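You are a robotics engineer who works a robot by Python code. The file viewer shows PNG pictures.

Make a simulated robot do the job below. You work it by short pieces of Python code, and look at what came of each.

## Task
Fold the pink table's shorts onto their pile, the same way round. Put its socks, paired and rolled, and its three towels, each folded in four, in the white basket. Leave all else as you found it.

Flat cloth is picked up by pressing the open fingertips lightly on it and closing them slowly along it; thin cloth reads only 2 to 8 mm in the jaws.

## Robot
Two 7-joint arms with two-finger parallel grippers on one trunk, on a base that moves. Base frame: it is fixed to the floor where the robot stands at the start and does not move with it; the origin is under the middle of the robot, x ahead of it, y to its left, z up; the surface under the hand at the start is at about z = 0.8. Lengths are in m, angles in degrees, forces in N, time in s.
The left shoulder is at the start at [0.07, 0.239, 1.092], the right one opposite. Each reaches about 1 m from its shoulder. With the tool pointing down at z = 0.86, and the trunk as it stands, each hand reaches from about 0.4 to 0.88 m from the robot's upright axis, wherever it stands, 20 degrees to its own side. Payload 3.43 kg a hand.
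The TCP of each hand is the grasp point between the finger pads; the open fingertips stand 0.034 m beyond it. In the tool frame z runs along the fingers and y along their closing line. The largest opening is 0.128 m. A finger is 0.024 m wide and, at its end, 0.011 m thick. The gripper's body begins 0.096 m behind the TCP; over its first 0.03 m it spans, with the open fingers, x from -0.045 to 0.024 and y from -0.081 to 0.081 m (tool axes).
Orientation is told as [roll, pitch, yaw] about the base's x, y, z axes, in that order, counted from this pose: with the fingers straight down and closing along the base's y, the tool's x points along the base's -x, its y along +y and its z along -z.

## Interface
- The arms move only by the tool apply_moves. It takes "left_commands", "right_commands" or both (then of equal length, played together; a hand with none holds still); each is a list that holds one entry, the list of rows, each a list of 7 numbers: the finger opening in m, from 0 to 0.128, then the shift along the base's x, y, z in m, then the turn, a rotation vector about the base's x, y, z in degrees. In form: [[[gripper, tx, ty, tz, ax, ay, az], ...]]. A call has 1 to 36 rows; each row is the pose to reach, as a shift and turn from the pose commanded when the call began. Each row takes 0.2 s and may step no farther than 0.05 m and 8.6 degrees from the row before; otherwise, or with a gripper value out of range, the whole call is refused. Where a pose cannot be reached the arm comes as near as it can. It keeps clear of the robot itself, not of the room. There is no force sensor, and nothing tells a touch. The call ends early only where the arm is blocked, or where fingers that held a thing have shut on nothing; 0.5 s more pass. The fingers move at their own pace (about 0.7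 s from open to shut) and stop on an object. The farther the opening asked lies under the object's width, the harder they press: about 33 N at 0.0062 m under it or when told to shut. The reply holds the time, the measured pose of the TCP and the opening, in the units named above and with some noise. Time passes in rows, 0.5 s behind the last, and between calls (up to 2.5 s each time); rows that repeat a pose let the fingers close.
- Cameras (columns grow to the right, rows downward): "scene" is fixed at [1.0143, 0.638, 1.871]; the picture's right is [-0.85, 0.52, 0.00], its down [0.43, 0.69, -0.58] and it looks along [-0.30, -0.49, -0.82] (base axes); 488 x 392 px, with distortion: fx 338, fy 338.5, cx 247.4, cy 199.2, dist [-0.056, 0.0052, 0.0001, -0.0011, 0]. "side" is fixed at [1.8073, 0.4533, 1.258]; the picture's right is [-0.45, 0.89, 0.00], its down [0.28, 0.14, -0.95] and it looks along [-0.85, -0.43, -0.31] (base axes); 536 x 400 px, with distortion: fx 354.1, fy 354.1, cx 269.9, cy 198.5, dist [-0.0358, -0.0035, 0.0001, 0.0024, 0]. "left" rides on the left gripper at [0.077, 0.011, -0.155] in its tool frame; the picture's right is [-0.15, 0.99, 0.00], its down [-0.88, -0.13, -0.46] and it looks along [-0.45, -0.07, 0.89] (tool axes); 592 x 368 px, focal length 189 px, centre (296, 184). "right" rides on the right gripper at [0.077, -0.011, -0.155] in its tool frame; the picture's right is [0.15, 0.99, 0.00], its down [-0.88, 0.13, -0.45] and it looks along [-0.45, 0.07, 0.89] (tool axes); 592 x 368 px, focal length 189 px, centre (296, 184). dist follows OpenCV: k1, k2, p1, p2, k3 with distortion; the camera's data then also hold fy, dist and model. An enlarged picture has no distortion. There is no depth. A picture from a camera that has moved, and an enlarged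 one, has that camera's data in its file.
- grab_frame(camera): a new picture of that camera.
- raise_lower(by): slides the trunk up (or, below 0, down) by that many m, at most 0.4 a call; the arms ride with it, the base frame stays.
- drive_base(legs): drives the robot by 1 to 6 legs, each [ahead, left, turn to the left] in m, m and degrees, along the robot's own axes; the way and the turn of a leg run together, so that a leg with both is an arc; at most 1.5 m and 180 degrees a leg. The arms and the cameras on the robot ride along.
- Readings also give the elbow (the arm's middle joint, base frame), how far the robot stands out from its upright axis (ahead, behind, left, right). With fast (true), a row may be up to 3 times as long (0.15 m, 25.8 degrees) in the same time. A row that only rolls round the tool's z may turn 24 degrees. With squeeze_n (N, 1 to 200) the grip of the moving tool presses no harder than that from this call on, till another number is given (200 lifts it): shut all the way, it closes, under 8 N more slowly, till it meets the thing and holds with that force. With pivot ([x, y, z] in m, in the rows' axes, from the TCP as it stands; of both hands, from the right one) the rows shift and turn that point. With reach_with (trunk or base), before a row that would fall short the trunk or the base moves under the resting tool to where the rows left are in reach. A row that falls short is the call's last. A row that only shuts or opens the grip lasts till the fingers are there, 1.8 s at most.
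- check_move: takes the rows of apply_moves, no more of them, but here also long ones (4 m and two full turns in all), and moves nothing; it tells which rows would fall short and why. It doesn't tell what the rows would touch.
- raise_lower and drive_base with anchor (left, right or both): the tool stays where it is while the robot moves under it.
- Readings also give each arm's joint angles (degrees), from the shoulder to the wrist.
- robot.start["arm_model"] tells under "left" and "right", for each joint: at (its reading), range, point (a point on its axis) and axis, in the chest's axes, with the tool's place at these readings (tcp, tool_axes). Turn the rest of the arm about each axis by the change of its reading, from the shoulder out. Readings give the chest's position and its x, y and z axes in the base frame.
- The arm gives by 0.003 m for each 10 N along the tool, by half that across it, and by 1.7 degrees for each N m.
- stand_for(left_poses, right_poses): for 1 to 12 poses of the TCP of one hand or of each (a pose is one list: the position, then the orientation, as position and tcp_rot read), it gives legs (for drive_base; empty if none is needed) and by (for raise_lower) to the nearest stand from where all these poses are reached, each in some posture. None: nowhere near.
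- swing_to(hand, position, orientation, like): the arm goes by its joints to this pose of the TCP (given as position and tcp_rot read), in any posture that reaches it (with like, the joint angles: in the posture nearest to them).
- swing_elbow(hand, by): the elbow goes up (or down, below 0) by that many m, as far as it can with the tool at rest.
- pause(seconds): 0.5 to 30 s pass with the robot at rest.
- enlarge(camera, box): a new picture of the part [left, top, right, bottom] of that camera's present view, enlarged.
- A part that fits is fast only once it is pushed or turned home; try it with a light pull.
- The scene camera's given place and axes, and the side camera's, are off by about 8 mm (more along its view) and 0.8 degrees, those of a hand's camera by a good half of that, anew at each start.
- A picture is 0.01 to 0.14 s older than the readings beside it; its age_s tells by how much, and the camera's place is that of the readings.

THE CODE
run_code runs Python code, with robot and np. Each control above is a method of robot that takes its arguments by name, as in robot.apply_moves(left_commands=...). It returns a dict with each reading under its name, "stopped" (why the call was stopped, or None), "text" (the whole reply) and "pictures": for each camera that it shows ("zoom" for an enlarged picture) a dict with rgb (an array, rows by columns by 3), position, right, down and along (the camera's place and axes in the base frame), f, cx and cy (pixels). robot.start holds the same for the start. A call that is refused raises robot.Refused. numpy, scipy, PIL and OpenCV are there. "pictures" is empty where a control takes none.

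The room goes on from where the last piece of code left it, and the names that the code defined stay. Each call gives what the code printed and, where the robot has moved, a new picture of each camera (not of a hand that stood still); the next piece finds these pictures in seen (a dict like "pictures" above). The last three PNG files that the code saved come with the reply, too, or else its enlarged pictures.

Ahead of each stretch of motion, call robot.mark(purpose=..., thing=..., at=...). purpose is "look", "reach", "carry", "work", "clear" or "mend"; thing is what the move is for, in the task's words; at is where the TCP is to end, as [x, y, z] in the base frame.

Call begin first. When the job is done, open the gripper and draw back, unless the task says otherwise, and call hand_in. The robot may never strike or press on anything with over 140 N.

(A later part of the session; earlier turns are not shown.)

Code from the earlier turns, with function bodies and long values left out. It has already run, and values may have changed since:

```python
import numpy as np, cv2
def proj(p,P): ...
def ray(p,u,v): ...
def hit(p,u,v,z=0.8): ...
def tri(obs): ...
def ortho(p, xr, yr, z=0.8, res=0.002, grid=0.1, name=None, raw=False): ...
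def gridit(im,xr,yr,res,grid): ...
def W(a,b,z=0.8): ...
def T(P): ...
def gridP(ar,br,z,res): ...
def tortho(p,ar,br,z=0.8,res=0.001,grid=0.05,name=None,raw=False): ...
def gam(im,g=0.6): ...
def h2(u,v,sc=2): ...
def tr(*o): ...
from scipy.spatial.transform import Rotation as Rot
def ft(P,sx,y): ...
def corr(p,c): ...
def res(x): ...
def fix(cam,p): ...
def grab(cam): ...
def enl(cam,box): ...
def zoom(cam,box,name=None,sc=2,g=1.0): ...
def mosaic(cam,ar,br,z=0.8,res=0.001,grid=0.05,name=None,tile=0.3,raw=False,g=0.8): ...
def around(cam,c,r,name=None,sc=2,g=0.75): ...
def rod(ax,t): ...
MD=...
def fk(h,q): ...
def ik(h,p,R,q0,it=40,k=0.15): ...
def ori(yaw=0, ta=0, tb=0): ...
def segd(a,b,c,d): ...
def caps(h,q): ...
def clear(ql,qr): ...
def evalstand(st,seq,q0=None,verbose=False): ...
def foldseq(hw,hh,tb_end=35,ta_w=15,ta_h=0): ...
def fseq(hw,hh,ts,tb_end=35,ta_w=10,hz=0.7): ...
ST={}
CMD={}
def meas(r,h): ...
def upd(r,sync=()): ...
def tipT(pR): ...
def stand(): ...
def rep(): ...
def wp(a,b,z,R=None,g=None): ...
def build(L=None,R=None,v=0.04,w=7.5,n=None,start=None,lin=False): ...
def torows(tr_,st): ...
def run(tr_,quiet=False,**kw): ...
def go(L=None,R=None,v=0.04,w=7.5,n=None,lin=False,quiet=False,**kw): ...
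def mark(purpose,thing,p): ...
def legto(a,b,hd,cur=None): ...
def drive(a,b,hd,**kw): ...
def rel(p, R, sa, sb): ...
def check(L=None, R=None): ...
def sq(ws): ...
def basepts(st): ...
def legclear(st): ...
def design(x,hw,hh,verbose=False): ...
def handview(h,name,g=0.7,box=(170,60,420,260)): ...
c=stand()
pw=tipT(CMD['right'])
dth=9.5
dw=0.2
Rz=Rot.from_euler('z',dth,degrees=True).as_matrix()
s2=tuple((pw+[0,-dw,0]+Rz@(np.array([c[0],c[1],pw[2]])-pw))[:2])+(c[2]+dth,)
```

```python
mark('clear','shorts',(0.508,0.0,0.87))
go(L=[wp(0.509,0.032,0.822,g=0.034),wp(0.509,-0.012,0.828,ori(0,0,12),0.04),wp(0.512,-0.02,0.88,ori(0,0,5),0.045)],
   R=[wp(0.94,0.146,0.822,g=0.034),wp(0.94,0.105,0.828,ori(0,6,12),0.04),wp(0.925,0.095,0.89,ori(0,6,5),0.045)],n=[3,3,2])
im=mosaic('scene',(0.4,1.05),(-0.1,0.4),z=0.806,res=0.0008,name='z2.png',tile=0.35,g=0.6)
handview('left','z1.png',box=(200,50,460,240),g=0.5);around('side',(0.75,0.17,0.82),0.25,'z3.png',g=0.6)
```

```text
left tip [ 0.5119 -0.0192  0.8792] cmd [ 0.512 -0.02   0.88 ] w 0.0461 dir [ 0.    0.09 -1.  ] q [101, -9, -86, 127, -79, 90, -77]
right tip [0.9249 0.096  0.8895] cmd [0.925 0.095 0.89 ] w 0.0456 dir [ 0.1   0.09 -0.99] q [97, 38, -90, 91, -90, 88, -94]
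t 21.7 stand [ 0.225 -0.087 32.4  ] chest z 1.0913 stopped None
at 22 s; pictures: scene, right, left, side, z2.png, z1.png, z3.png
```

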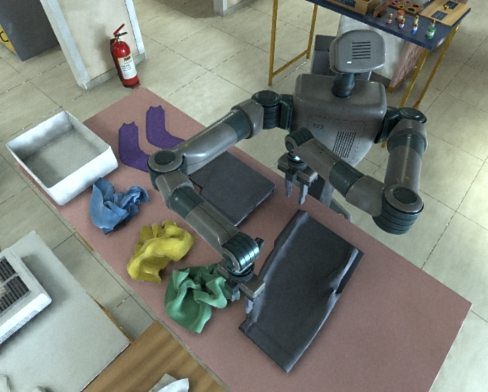

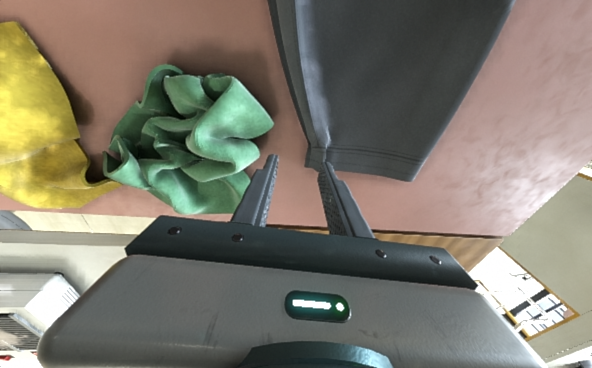

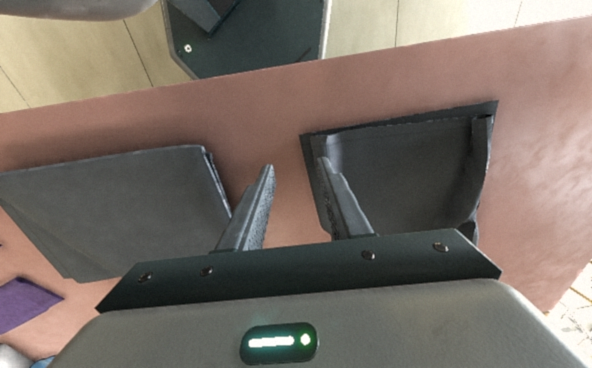

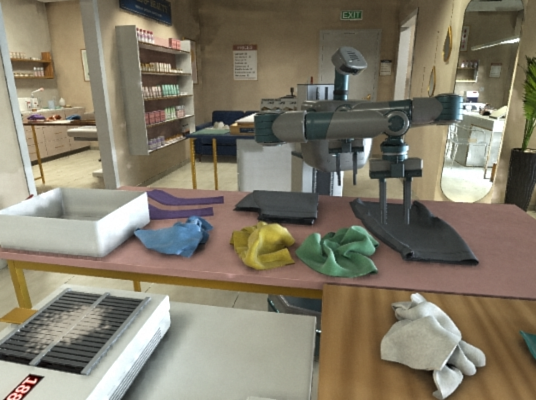

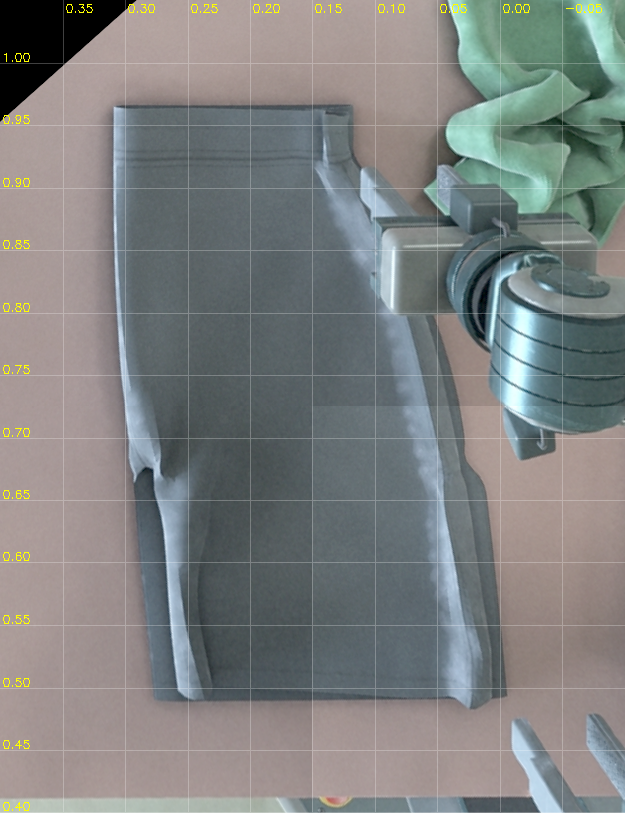

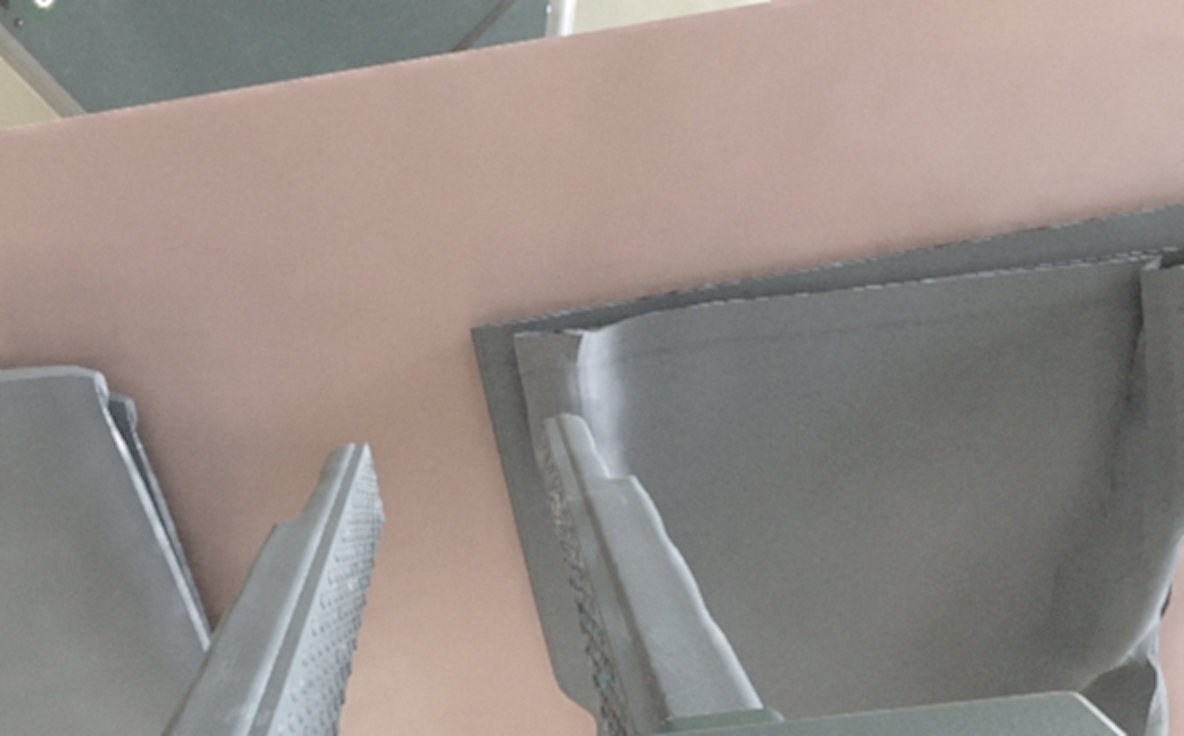

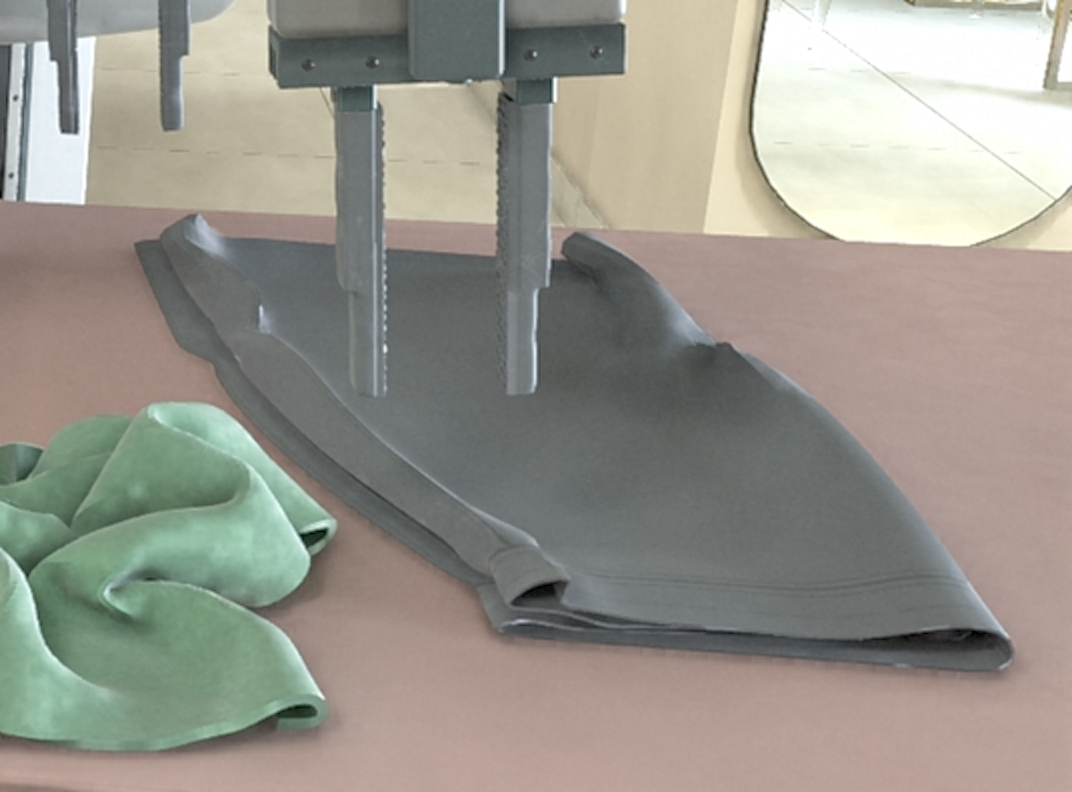

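```python
def qnow(): return {h:np.radians(ST[h+'_joint angles']) for h in MD}
YL,YR=90,-90
def two(a,bl,z,ta=0,sep=0.216): return dict(left=((a,bl,z),ori(YL,ta,0)),right=((a,bl-sep,z),ori(YR,ta,0)))
path=[two(0.69,0.268,0.86),two(0.69,0.268,0.80),two(0.69,0.26,1.0),two(0.72,0.1,1.1),two(0.78,-0.155,1.09,10),two(0.62,-0.155,0.94,25),two(0.495,-0.155,0.845,35),two(0.46,-0.155,0.87,30)]
print('now',evalstand(tuple(stand())+(1.09,),sq(path[:1]),qnow(),True))
for P in((0.04,-0.13,3),(0.04,-0.16,5),(0.02,-0.12,0),(0.02,-0.2,10),(0.06,-0.12,0)):
    print(P,evalstand(P+(1.09,),sq(path),qnow()),evalstand(P+(1.17,),sq(path),qnow()))
P=(0.04,-0.16,5)
evalstand(P+(1.09,),sq(path),qnow(),True)
print(check(L=[(None,)+path[0]['left']]+[(P,)+x['left'] for x in path],R=[(None,)+path[0]['right']]+[(P,)+x['right'] for x in path]))
```

```text
[0. 0.] 0.106 [[97, 22, -94, 99, -84, 88, -46], [97, 37, -92, 125, -84, 88, 31]]
now (np.float64(0.0), np.float64(0.106), 19)
(0.04, -0.13, 3) (np.float64(0.091), np.float64(0.106), 3) (np.float64(0.079), np.float64(0.106), 3)
(0.04, -0.16, 5) (np.float64(0.097), np.float64(0.106), 3) (np.float64(0.085), np.float64(0.105), 3)
(0.02, -0.12, 0) (np.float64(0.063), np.float64(0.106), 3) (np.float64(0.05), np.float64(0.106), 3)
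(0.02, -0.2, 10) (np.float64(0.092), np.float64(0.097), 3) (np.float64(0.079), np.float64(0.089), 3)
(0.06, -0.12, 0) (np.float64(0.097), np.float64(0.106), 3) (np.float64(0.085), np.float64(0.106), 3)
[0. 0.] 0.106 [[96, 46, -95, 79, -86, 91, -62], [94, -11, -92, 51, -85, 91, -23]]
[0. 0.] 0.106 [[91, 46, -96, 79, -88, 86, -62], [89, -11, -93, 52, -88, 87, -23]]
[0. 0.] 0.107 [[109, 42, -96, 73, -78, 101, -64], [109, -12, -96, 44, -70, 96, -29]]
[0. 0.] 0.106 [[120, 22, -105, 61, -64, 101, -58], [119, 5, -101, 54, -62, 100, -36]]
[0. 0.] 0.106 [[116, -6, -99, 41, -71, 95, -49], [120, 33, -104, 71, -74, 94, -49]]
[0. 0.] 0.106 [[118, 10, -108, 111, -93, 71, 6], [119, 53, -109, 130, -99, 78, -8]]
[0.001 0.097] 0.114 [[113, 0, -114, 137, -117, 81, 47], [95, 54, -98, 141, -117, 89, 6]]
[0.004 0.106] 0.112 [[115, 2, -107, 138, -107, 81, 44], [92, 54, -84, 141, -102, 96, 3]]
right hand would fall short: row 8, 9 (row 8: joint 4 at its end (1 is at the shoulder); short by 0.094 m and 6.0 degrees; the last pose is in reach with the trunk moved by -0.25 m; with reach_with the robot looks for a place from which the rows are in reach)
at 22 s; pictures: scene, side
```

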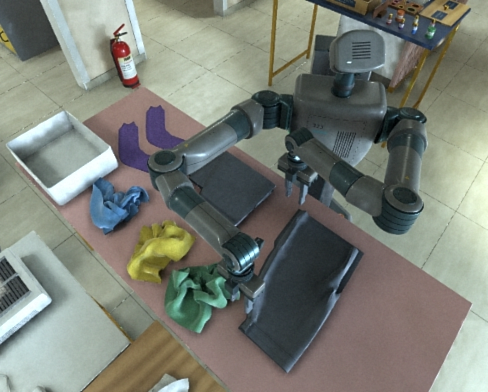

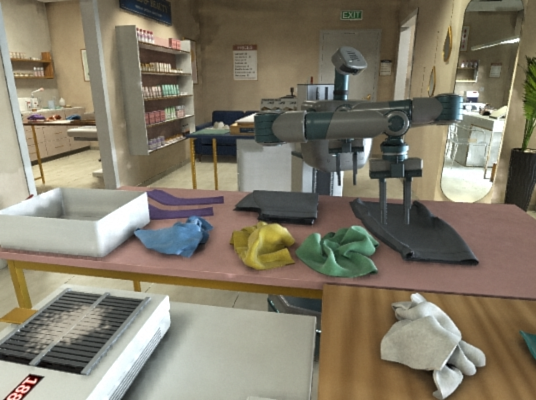

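```python
pathA=[two(0.69,0.268,0.85),two(0.69,0.268,0.80),two(0.69,0.262,0.98),two(0.70,0.16,1.08,8),two(0.71,0.06,1.1,15)]
pathB=[pathA[-1],two(0.78,-0.155,1.09,20),two(0.62,-0.155,0.94,25),two(0.495,-0.155,0.845,35),two(0.46,-0.155,0.87,30)]
D=(-0.05,-0.24,0)
print(evalstand(tuple(stand())+(1.09,),sq(pathA),qnow(),True));print(evalstand(D+(1.09,),sq(pathB),qnow(),True))
txt=check(L=[(None,)+x['left'] for x in pathA]+[(D,)+x['left'] for x in pathB],R=[(None,)+x['right'] for x in pathA]+[(D,)+x['right'] for x in pathB]);print(txt)
if 'every row' in txt:
    mark('reach','shorts',(0.69,0.268,0.85))
    go(L=[wp(0.62,0.2,0.89,ori(55),0.055),wp(0.69,0.268,0.85,ori(90),0.06)],R=[wp(0.78,0.06,0.89,ori(-55),0.055),wp(0.69,0.054,0.85,ori(-90),0.06)],w=8.3)
    tortho(grab('right'),(0.55,0.83),(-0.02,0.33),z=0.808,res=0.0005,grid=0.02,name='z1.png')
    tortho(grab('left'),(0.55,0.83),(-0.02,0.33),z=0.808,res=0.0005,grid=0.02,name='z2.png')
```

```text
[0. 0.] 0.106 [[96, 22, -94, 99, -85, 88, -46], [96, 37, -92, 125, -85, 88, 31]]
[0. 0.] 0.106 [[92, 22, -96, 99, -89, 84, -46], [91, 36, -96, 125, -92, 85, 31]]
[0. 0.] 0.106 [[107, 20, -89, 94, -74, 95, -48], [109, 37, -86, 121, -69, 95, 28]]
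[0. 0.] 0.106 [[116, 12, -84, 94, -70, 94, -38], [127, 47, -88, 126, -60, 101, 23]]
[0. 0.] 0.106 [[120, 4, -82, 96, -72, 89, -27], [152, 59, -108, 134, -58, 99, 12]]
(np.float64(0.0), np.float64(0.106), 10)
[0. 0.] 0.106 [[113, 33, -90, 65, -86, 97, -58], [115, -11, -96, 33, -78, 94, -46]]
[0. 0.] 0.106 [[110, 7, -90, 44, -90, 91, -53], [113, 12, -99, 48, -82, 87, -55]]
[0. 0.] 0.106 [[104, 27, -95, 105, -102, 83, -11], [112, 32, -105, 107, -98, 75, -13]]
[0.001 0.003] 0.104 [[99, 27, -105, 135, -125, 89, 22], [105, 33, -113, 138, -126, 81, 21]]
[0.002 0.015] 0.103 [[102, 27, -101, 137, -114, 89, 22], [109, 34, -109, 140, -115, 82, 20]]
(np.float64(0.015), np.float64(0.103), 4)
every row is in reach
left tip [0.6891 0.2692 0.8496] cmd [0.69  0.268 0.85 ] w 0.061 dir [-0.  0. -1.] q [97, 22, -94, 100, -85, 87, -45]
right tip [0.6894 0.0548 0.8504] cmd [0.69  0.054 0.85 ] w 0.0606 dir [ 0. -0. -1.] q [97, 36, -94, 126, -85, 87, 32]
t 24.9 stand [ 0.225 -0.087 32.4  ] chest z 1.0916 stopped None
at 25 s; pictures: scene, right, left, side, z1.png, z2.png
```

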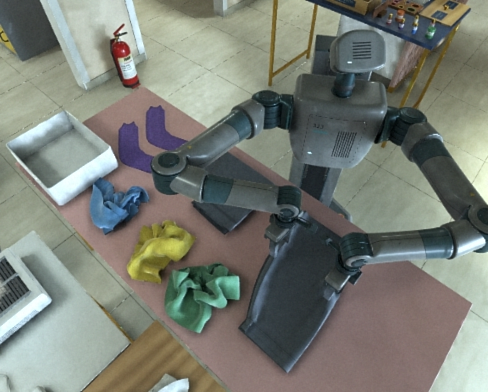

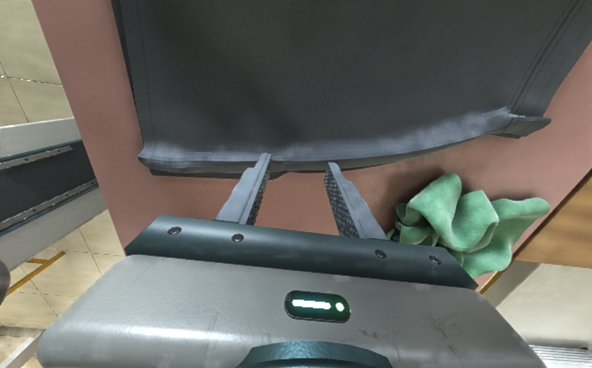

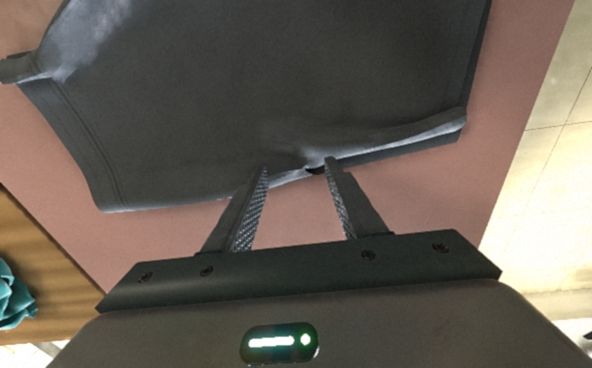

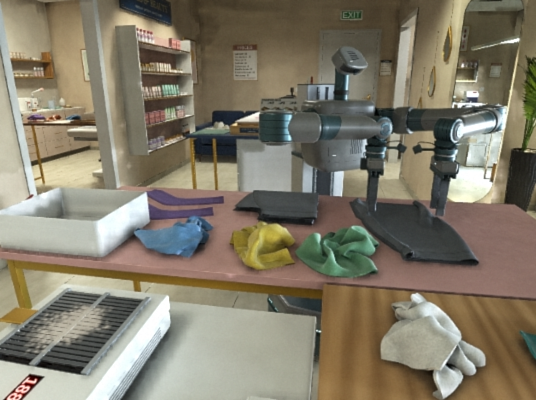

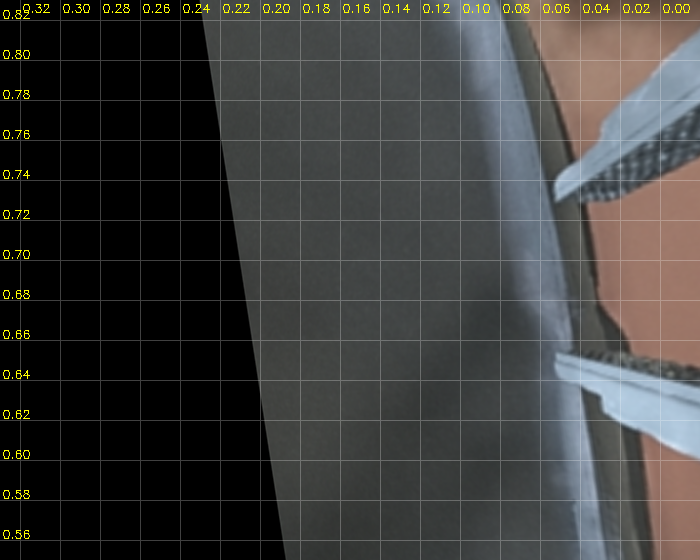

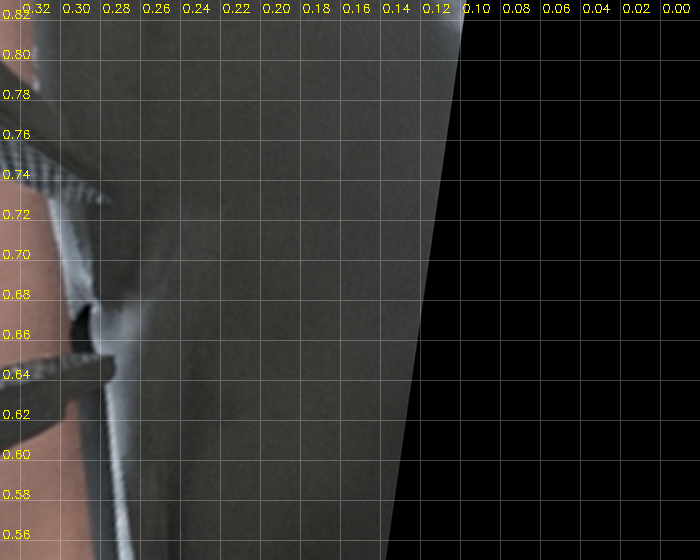

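```python
mark('reach','shorts',(0.69,0.272,0.8))
go(L=[wp(0.69,0.272,0.815,g=0.07),wp(0.69,0.272,0.802)],R=[wp(0.69,0.067,0.815,g=0.07),wp(0.69,0.067,0.802)],v=[0.02,0.007])
mark('work','shorts',(0.69,0.272,0.8))
go(L=[wp(0.69,0.272,0.802,g=0),None],R=[wp(0.69,0.067,0.802,g=0),None],n=[8,1],lin=True)
handview('left','z1.png',box=(200,100,400,230),g=0.5);handview('right','z2.png',box=(200,100,400,230),g=0.5)
im=mosaic('scene',(0.4,1.05),(-0.1,0.4),z=0.806,res=0.0008,name='z3.png',tile=0.35,g=0.6)
```

```text
left tip [0.6893 0.273  0.8048] cmd [0.69  0.272 0.802] w 0.0701 dir [-0.  0. -1.] q [93, 23, -96, 100, -88, 85, -45]
right tip [0.689  0.0679 0.8045] cmd [0.69  0.067 0.802] w 0.0694 dir [ 0. -0. -1.] q [94, 34, -97, 124, -90, 84, 32]
t 26.0 stand [ 0.225 -0.087 32.4  ] chest z 1.0898 stopped None
left tip [0.6897 0.2723 0.8048] cmd [0.69  0.272 0.802] w 0.0082 dir [ 0.  0. -1.] q [93, 23, -96, 100, -88, 84, -45]
right tip [0.6893 0.0686 0.8046] cmd [0.69  0.067 0.802] w 0.0082 dir [ 0.    0.01 -1.  ] q [94, 34, -97, 124, -90, 84, 32]
t 29.1 stand [ 0.225 -0.087 32.4  ] chest z 1.0895 stopped None
at 29 s; pictures: scene, right, left, side, z1.png, z2.png, z3.png
```

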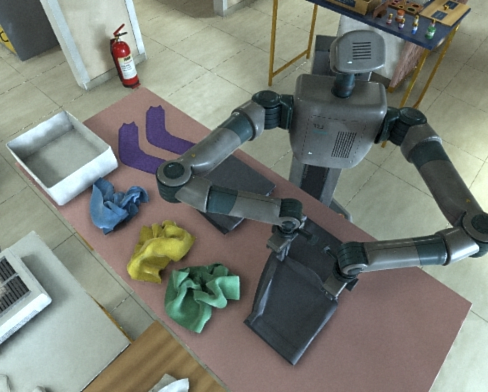

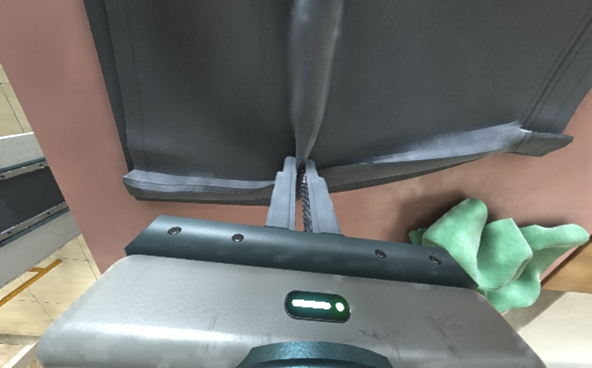

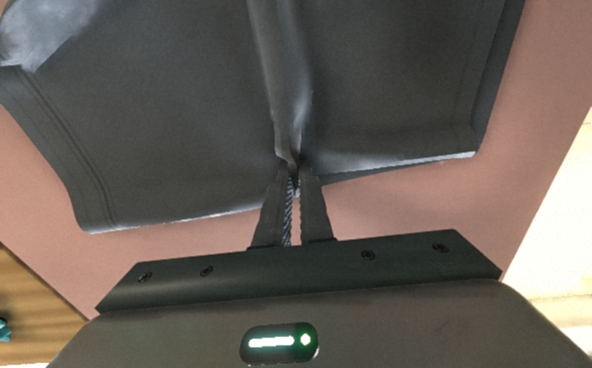

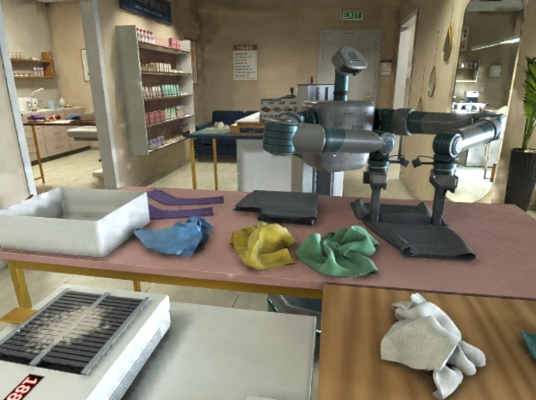

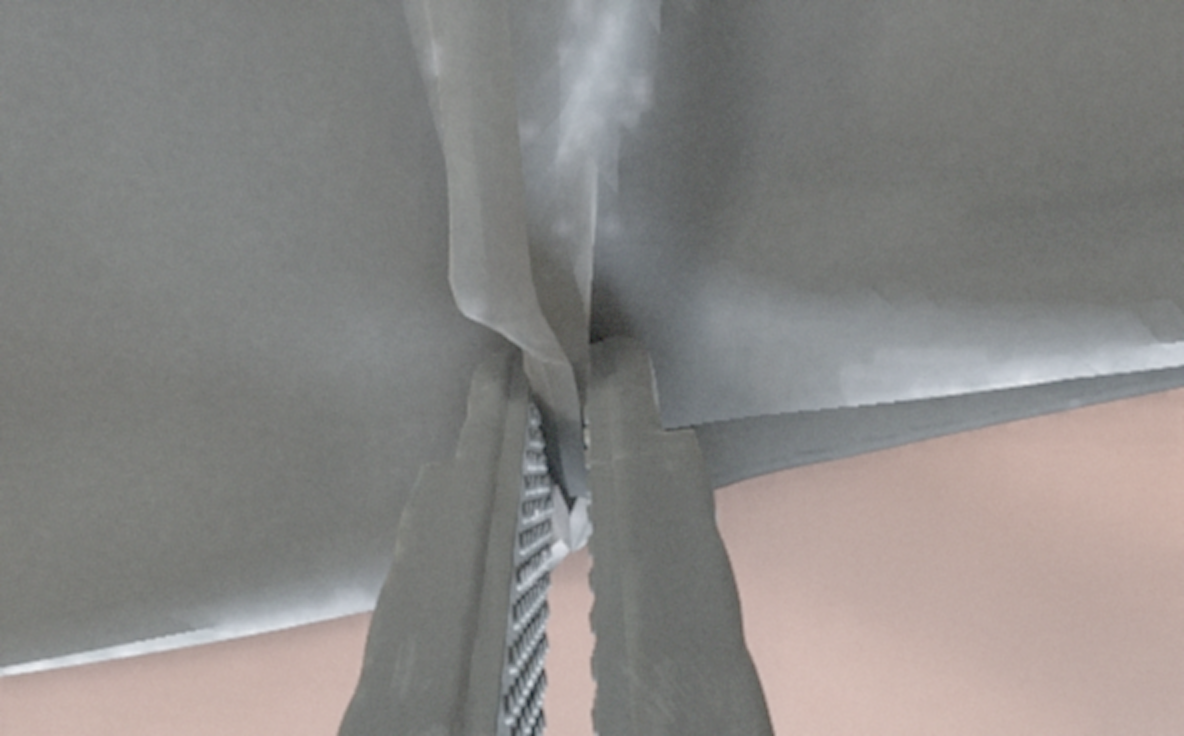

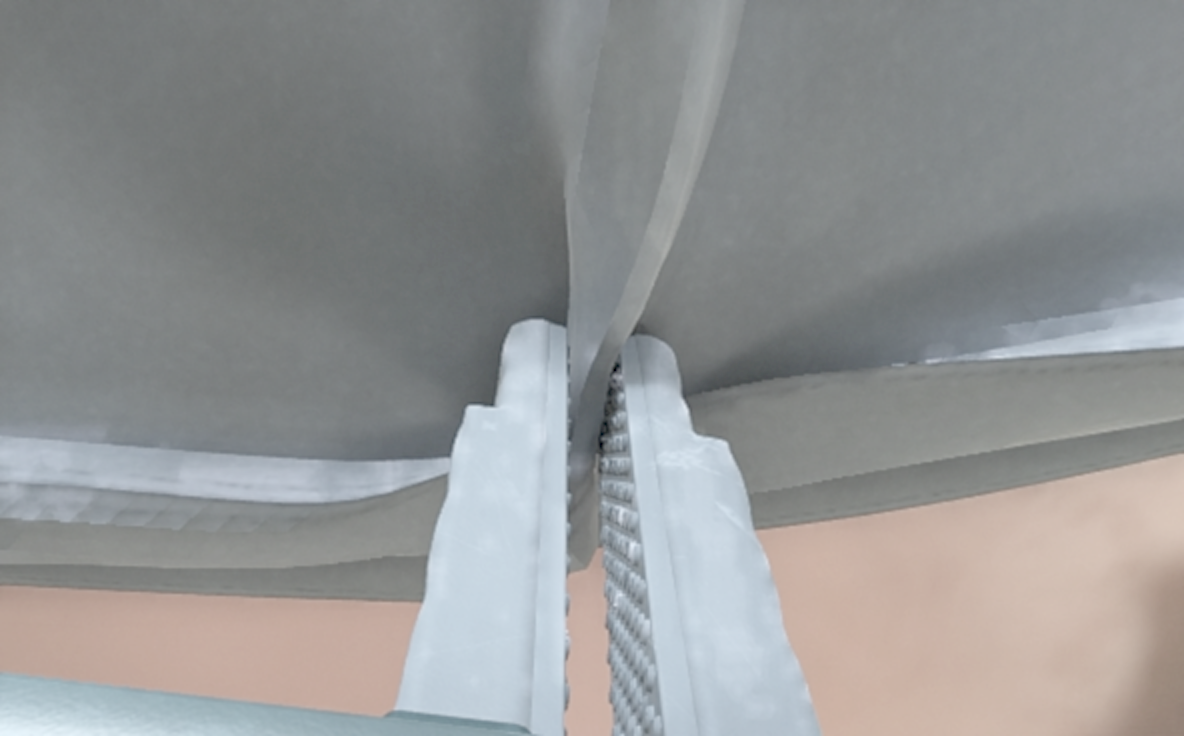

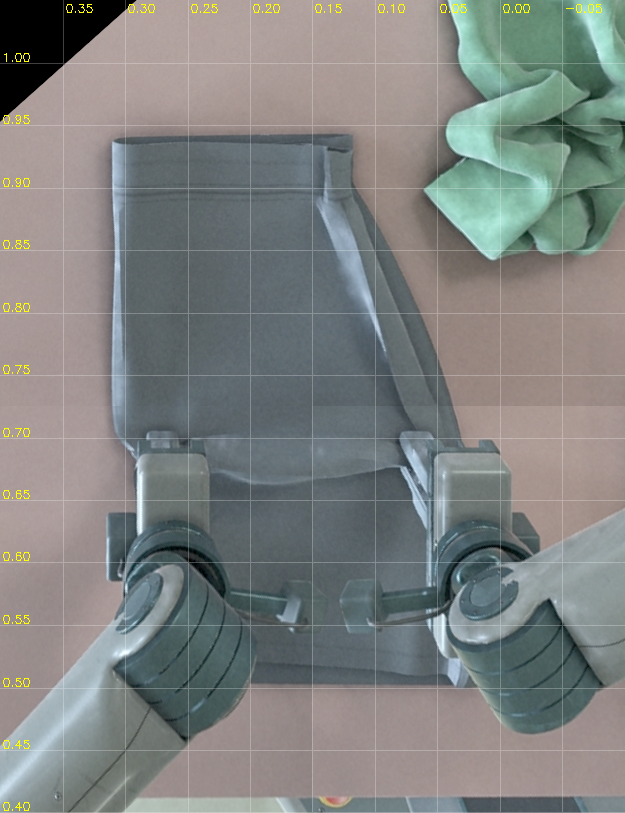

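```python
mark('carry','shorts',(0.69,0.272,0.93))
go(L=[wp(0.69,0.272,0.83),wp(0.69,0.272,0.93)],R=[wp(0.69,0.066,0.83),wp(0.69,0.066,0.93)],v=[0.014,0.03])
around('side',(0.72,0.17,0.86),0.25,'z3.png',g=0.6);around('scene',(0.69,0.17,0.86),0.25,'z2.png',g=0.6)
```

```text
left tip [0.6894 0.2734 0.9297] cmd [0.69  0.272 0.93 ] w 0.0078 dir [-0.  0. -1.] q [103, 22, -91, 98, -78, 93, -46]
right tip [0.6894 0.0676 0.9298] cmd [0.69  0.066 0.93 ] w 0.0082 dir [-0.  0. -1.] q [105, 34, -89, 122, -75, 91, 30]
t 31.0 stand [ 0.225 -0.087 32.4  ] chest z 1.0911 stopped None
at 31 s; pictures: scene, right, left, side, z3.png, z2.png
```

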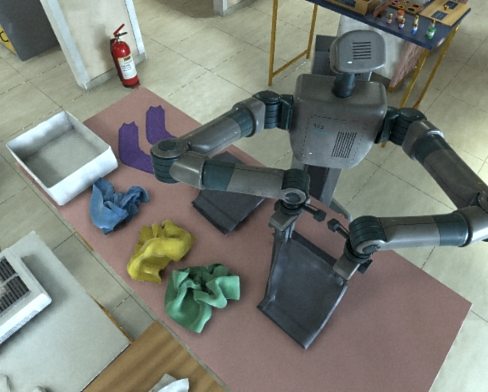

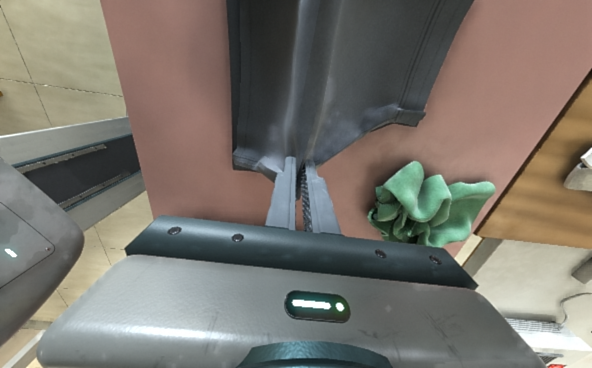

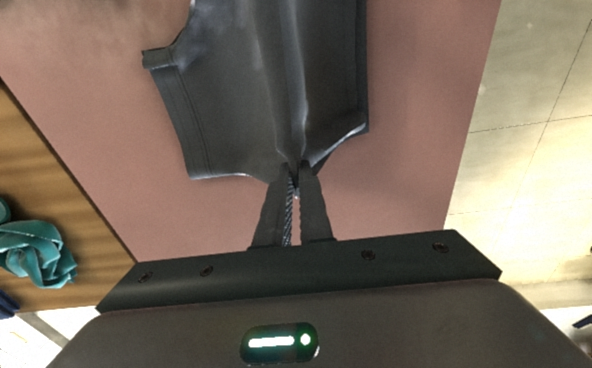

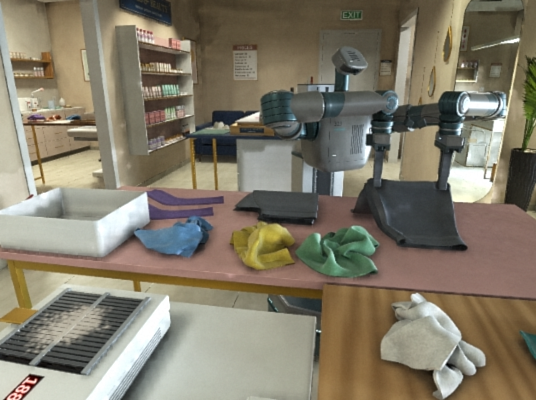

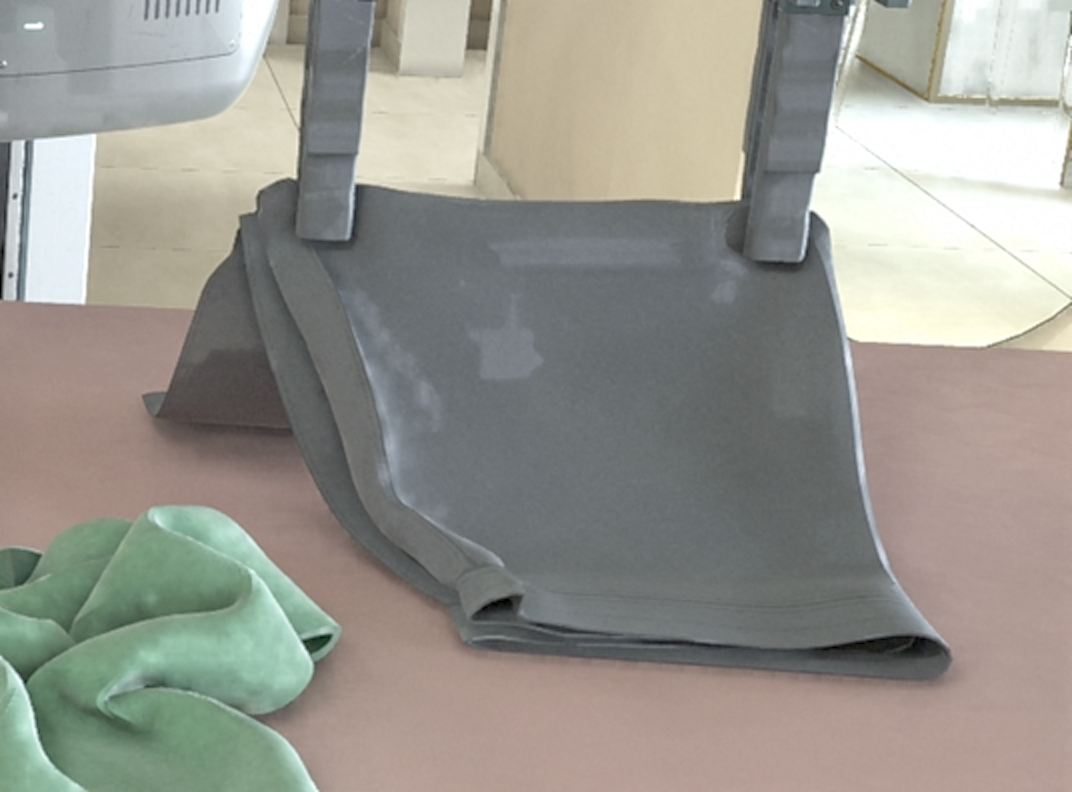

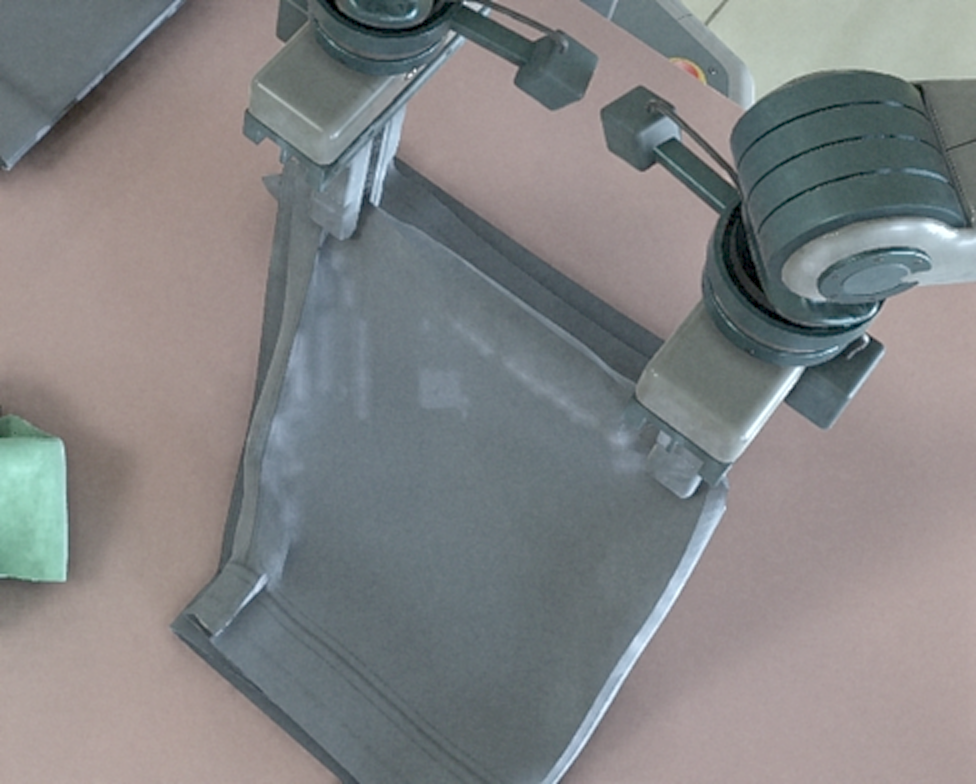

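```python
SEP=0.206
def two(a,bl,z,ta=0,sep=None): return dict(left=((a,bl,z),ori(YL,ta,0)),right=((a,bl-(sep or SEP),z),ori(YR,ta,0)))
def go2(ps,g=None,**kw): return go(L=[wp(*x['left'][0],x['left'][1],g) for x in ps],R=[wp(*x['right'][0],x['right'][1],g) for x in ps],**kw)
pathA=[two(0.692,0.268,1.04,3),two(0.705,0.18,1.095,12),two(0.725,0.03,1.105,20)]
D=(-0.06,-0.22,0)
pathB=[pathA[-1],two(0.78,-0.165,1.09,20),two(0.62,-0.165,0.94,25),two(0.495,-0.165,0.845,35),two(0.465,-0.165,0.87,28)]
txt=check(L=[(None,)+x['left'] for x in pathA]+[(D,)+x['left'] for x in pathB],R=[(None,)+x['right'] for x in pathA]+[(D,)+x['right'] for x in pathB]);print(txt)
if 'every row' in txt:
    mark('carry','shorts',(0.725,0.03,1.105))
    go2(pathA,v=0.033)
    drive(*D,anchor='both')
    around('side',(0.72,-0.1,0.95),0.33,'z3.png',g=0.6)
```

```text
every row is in reach
left tip [0.7248 0.0299 1.1042] cmd [0.725 0.03  1.105] w 0.0077 dir [ 0.34 -0.   -0.94] q [120, 1, -80, 97, -77, 87, -22]
right tip [ 0.7247 -0.176   1.1044] cmd [ 0.725 -0.176  1.105] w 0.0078 dir [ 0.34 -0.01 -0.94] q [139, 63, -90, 136, -61, 110, 16]
t 35.1 stand [ 0.225 -0.087 32.4  ] chest z 1.0908 stopped None
left tip [0.7263 0.0297 1.1038] cmd [0.7263 0.0297 1.1038] w 0.0077 dir [ 0.34 -0.   -0.94] q [114, 30, -91, 67, -87, 92, -53]
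right tip [ 0.7257 -0.1766  1.1048] cmd [ 0.7257 -0.1766  1.1048] w 0.0078 dir [ 0.34 -0.01 -0.94] q [115, -3, -93, 44, -85, 92, -42]
t 42.3 stand [-0.063 -0.218 -0.3  ] chest z 1.0911 stopped None
at 43 s; pictures: scene, right, left, side, z3.png
```

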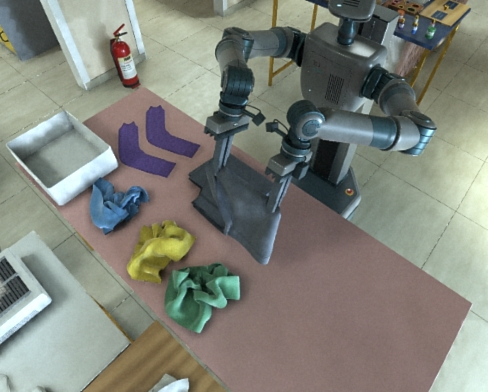

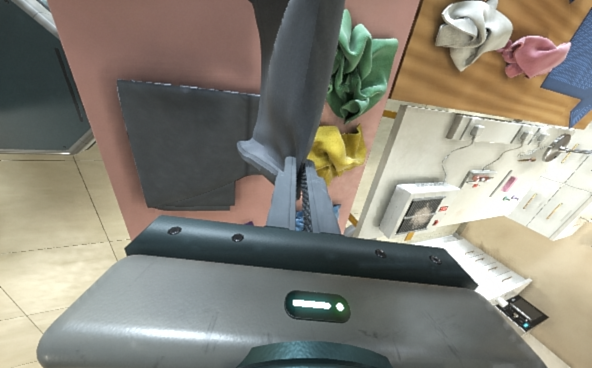

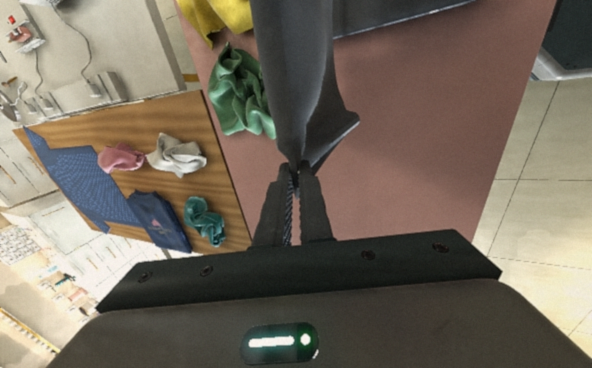

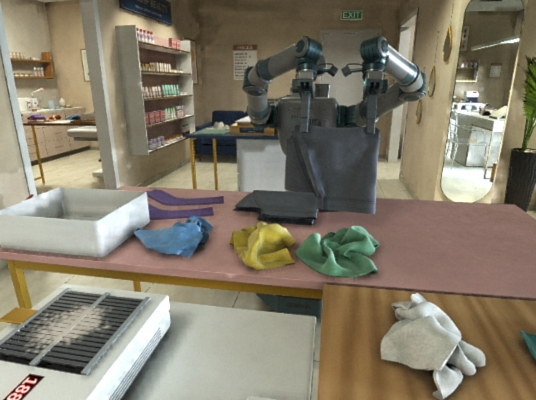

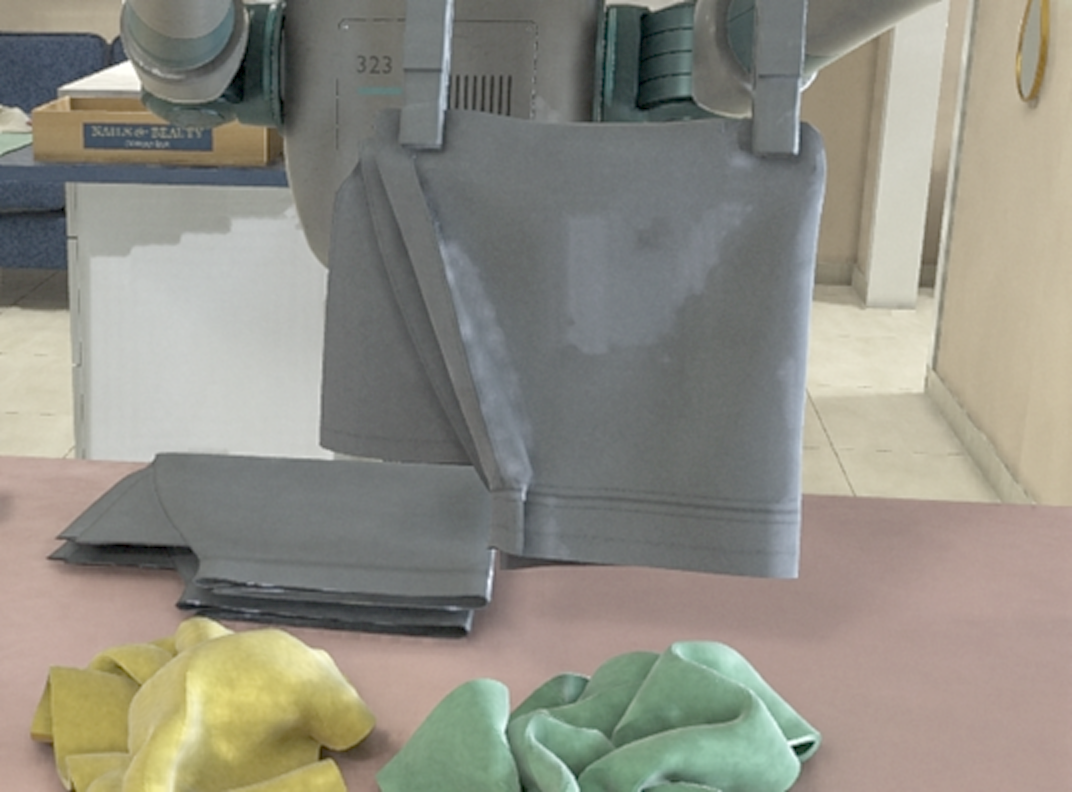

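```python
mark('carry','shorts',(0.497,-0.163,0.845))
go2([two(0.757,-0.12,1.095,20),two(0.752,-0.163,1.078,20),two(0.68,-0.163,1.03,22),two(0.60,-0.163,0.95,26)],v=[0.035,0.022,0.025,0.028])
around('side',(0.68,-0.27,0.88),0.28,'z3.png',g=0.6)
im=mosaic('scene',(0.4,0.85),(-0.5,-0.05),z=0.828,res=0.0006,name='z2.png',tile=0.45,g=0.6)
```

```text
left tip [ 0.6001 -0.1641  0.9504] cmd [ 0.6   -0.163  0.95 ] w 0.0077 dir [ 0.44  0.   -0.9 ] q [108, 24, -96, 107, -101, 83, -6]
right tip [ 0.5996 -0.3703  0.9503] cmd [ 0.6   -0.369  0.95 ] w 0.0078 dir [ 0.44 -0.   -0.9 ] q [108, 36, -98, 112, -101, 81, -13]
t 47.4 stand [-0.063 -0.218 -0.3  ] chest z 1.0911 stopped None
at 47 s; pictures: scene, right, left, side, z3.png, z2.png
```

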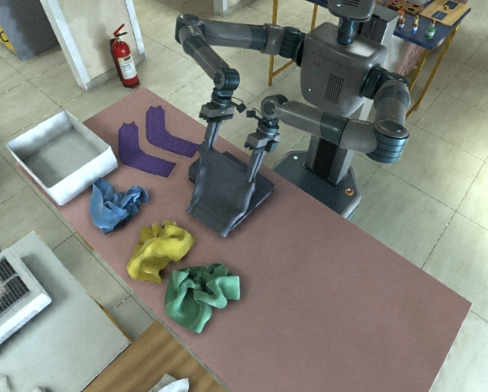

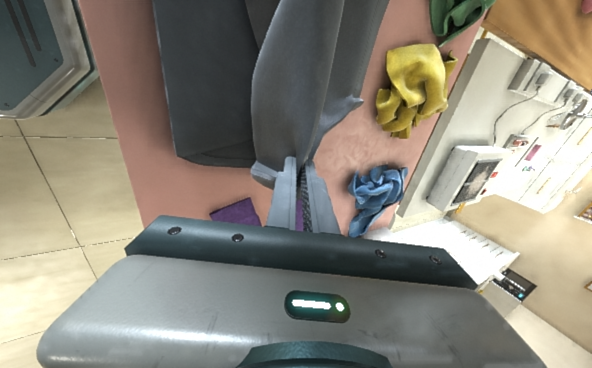

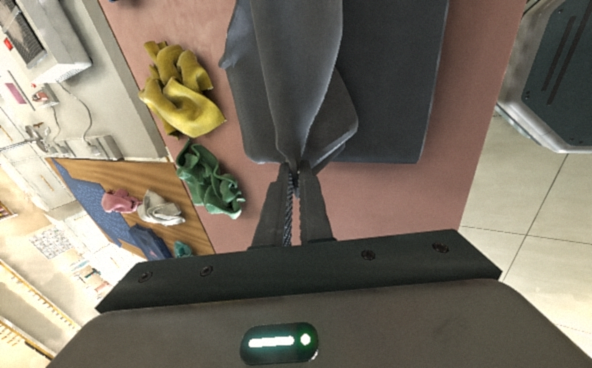

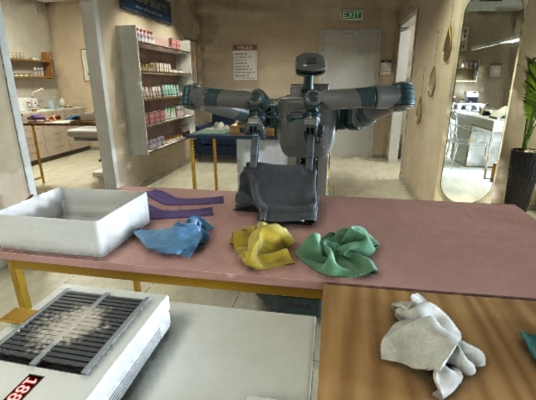

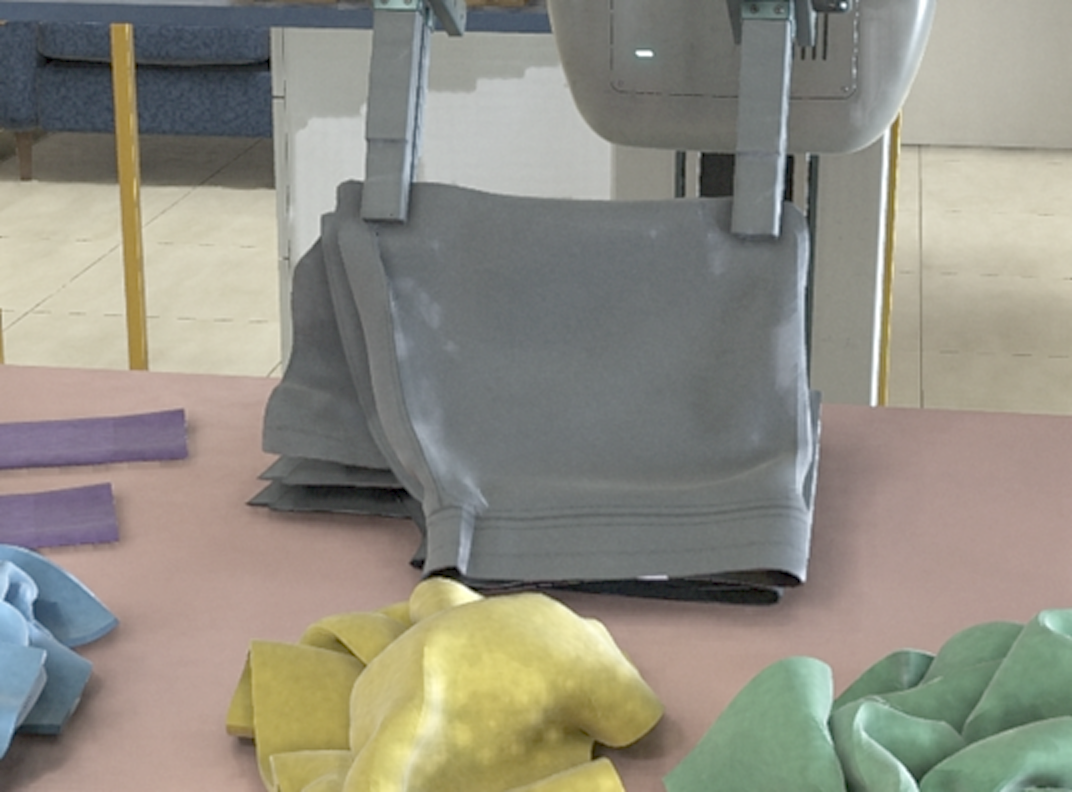

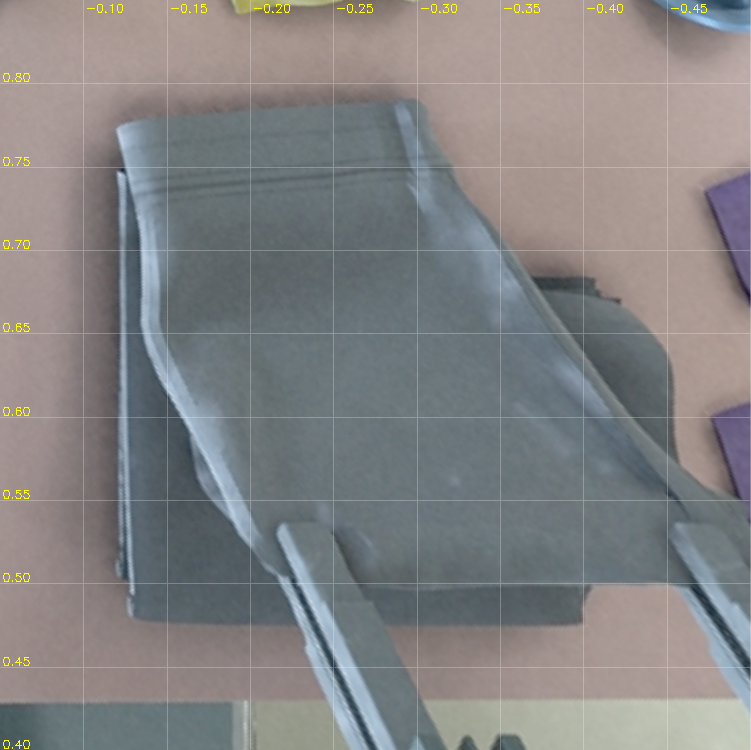

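```python
around('side',(0.66,-0.41,0.85),0.13,'z3.png',g=0.6);around('scene',(0.65,-0.4,0.85),0.13,'z2.png',g=0.6);handview('left','z1.png',box=(180,0,460,200),g=0.5)
```

```text
at 47 s; pictures: z3.png, z2.png, z1.png
```

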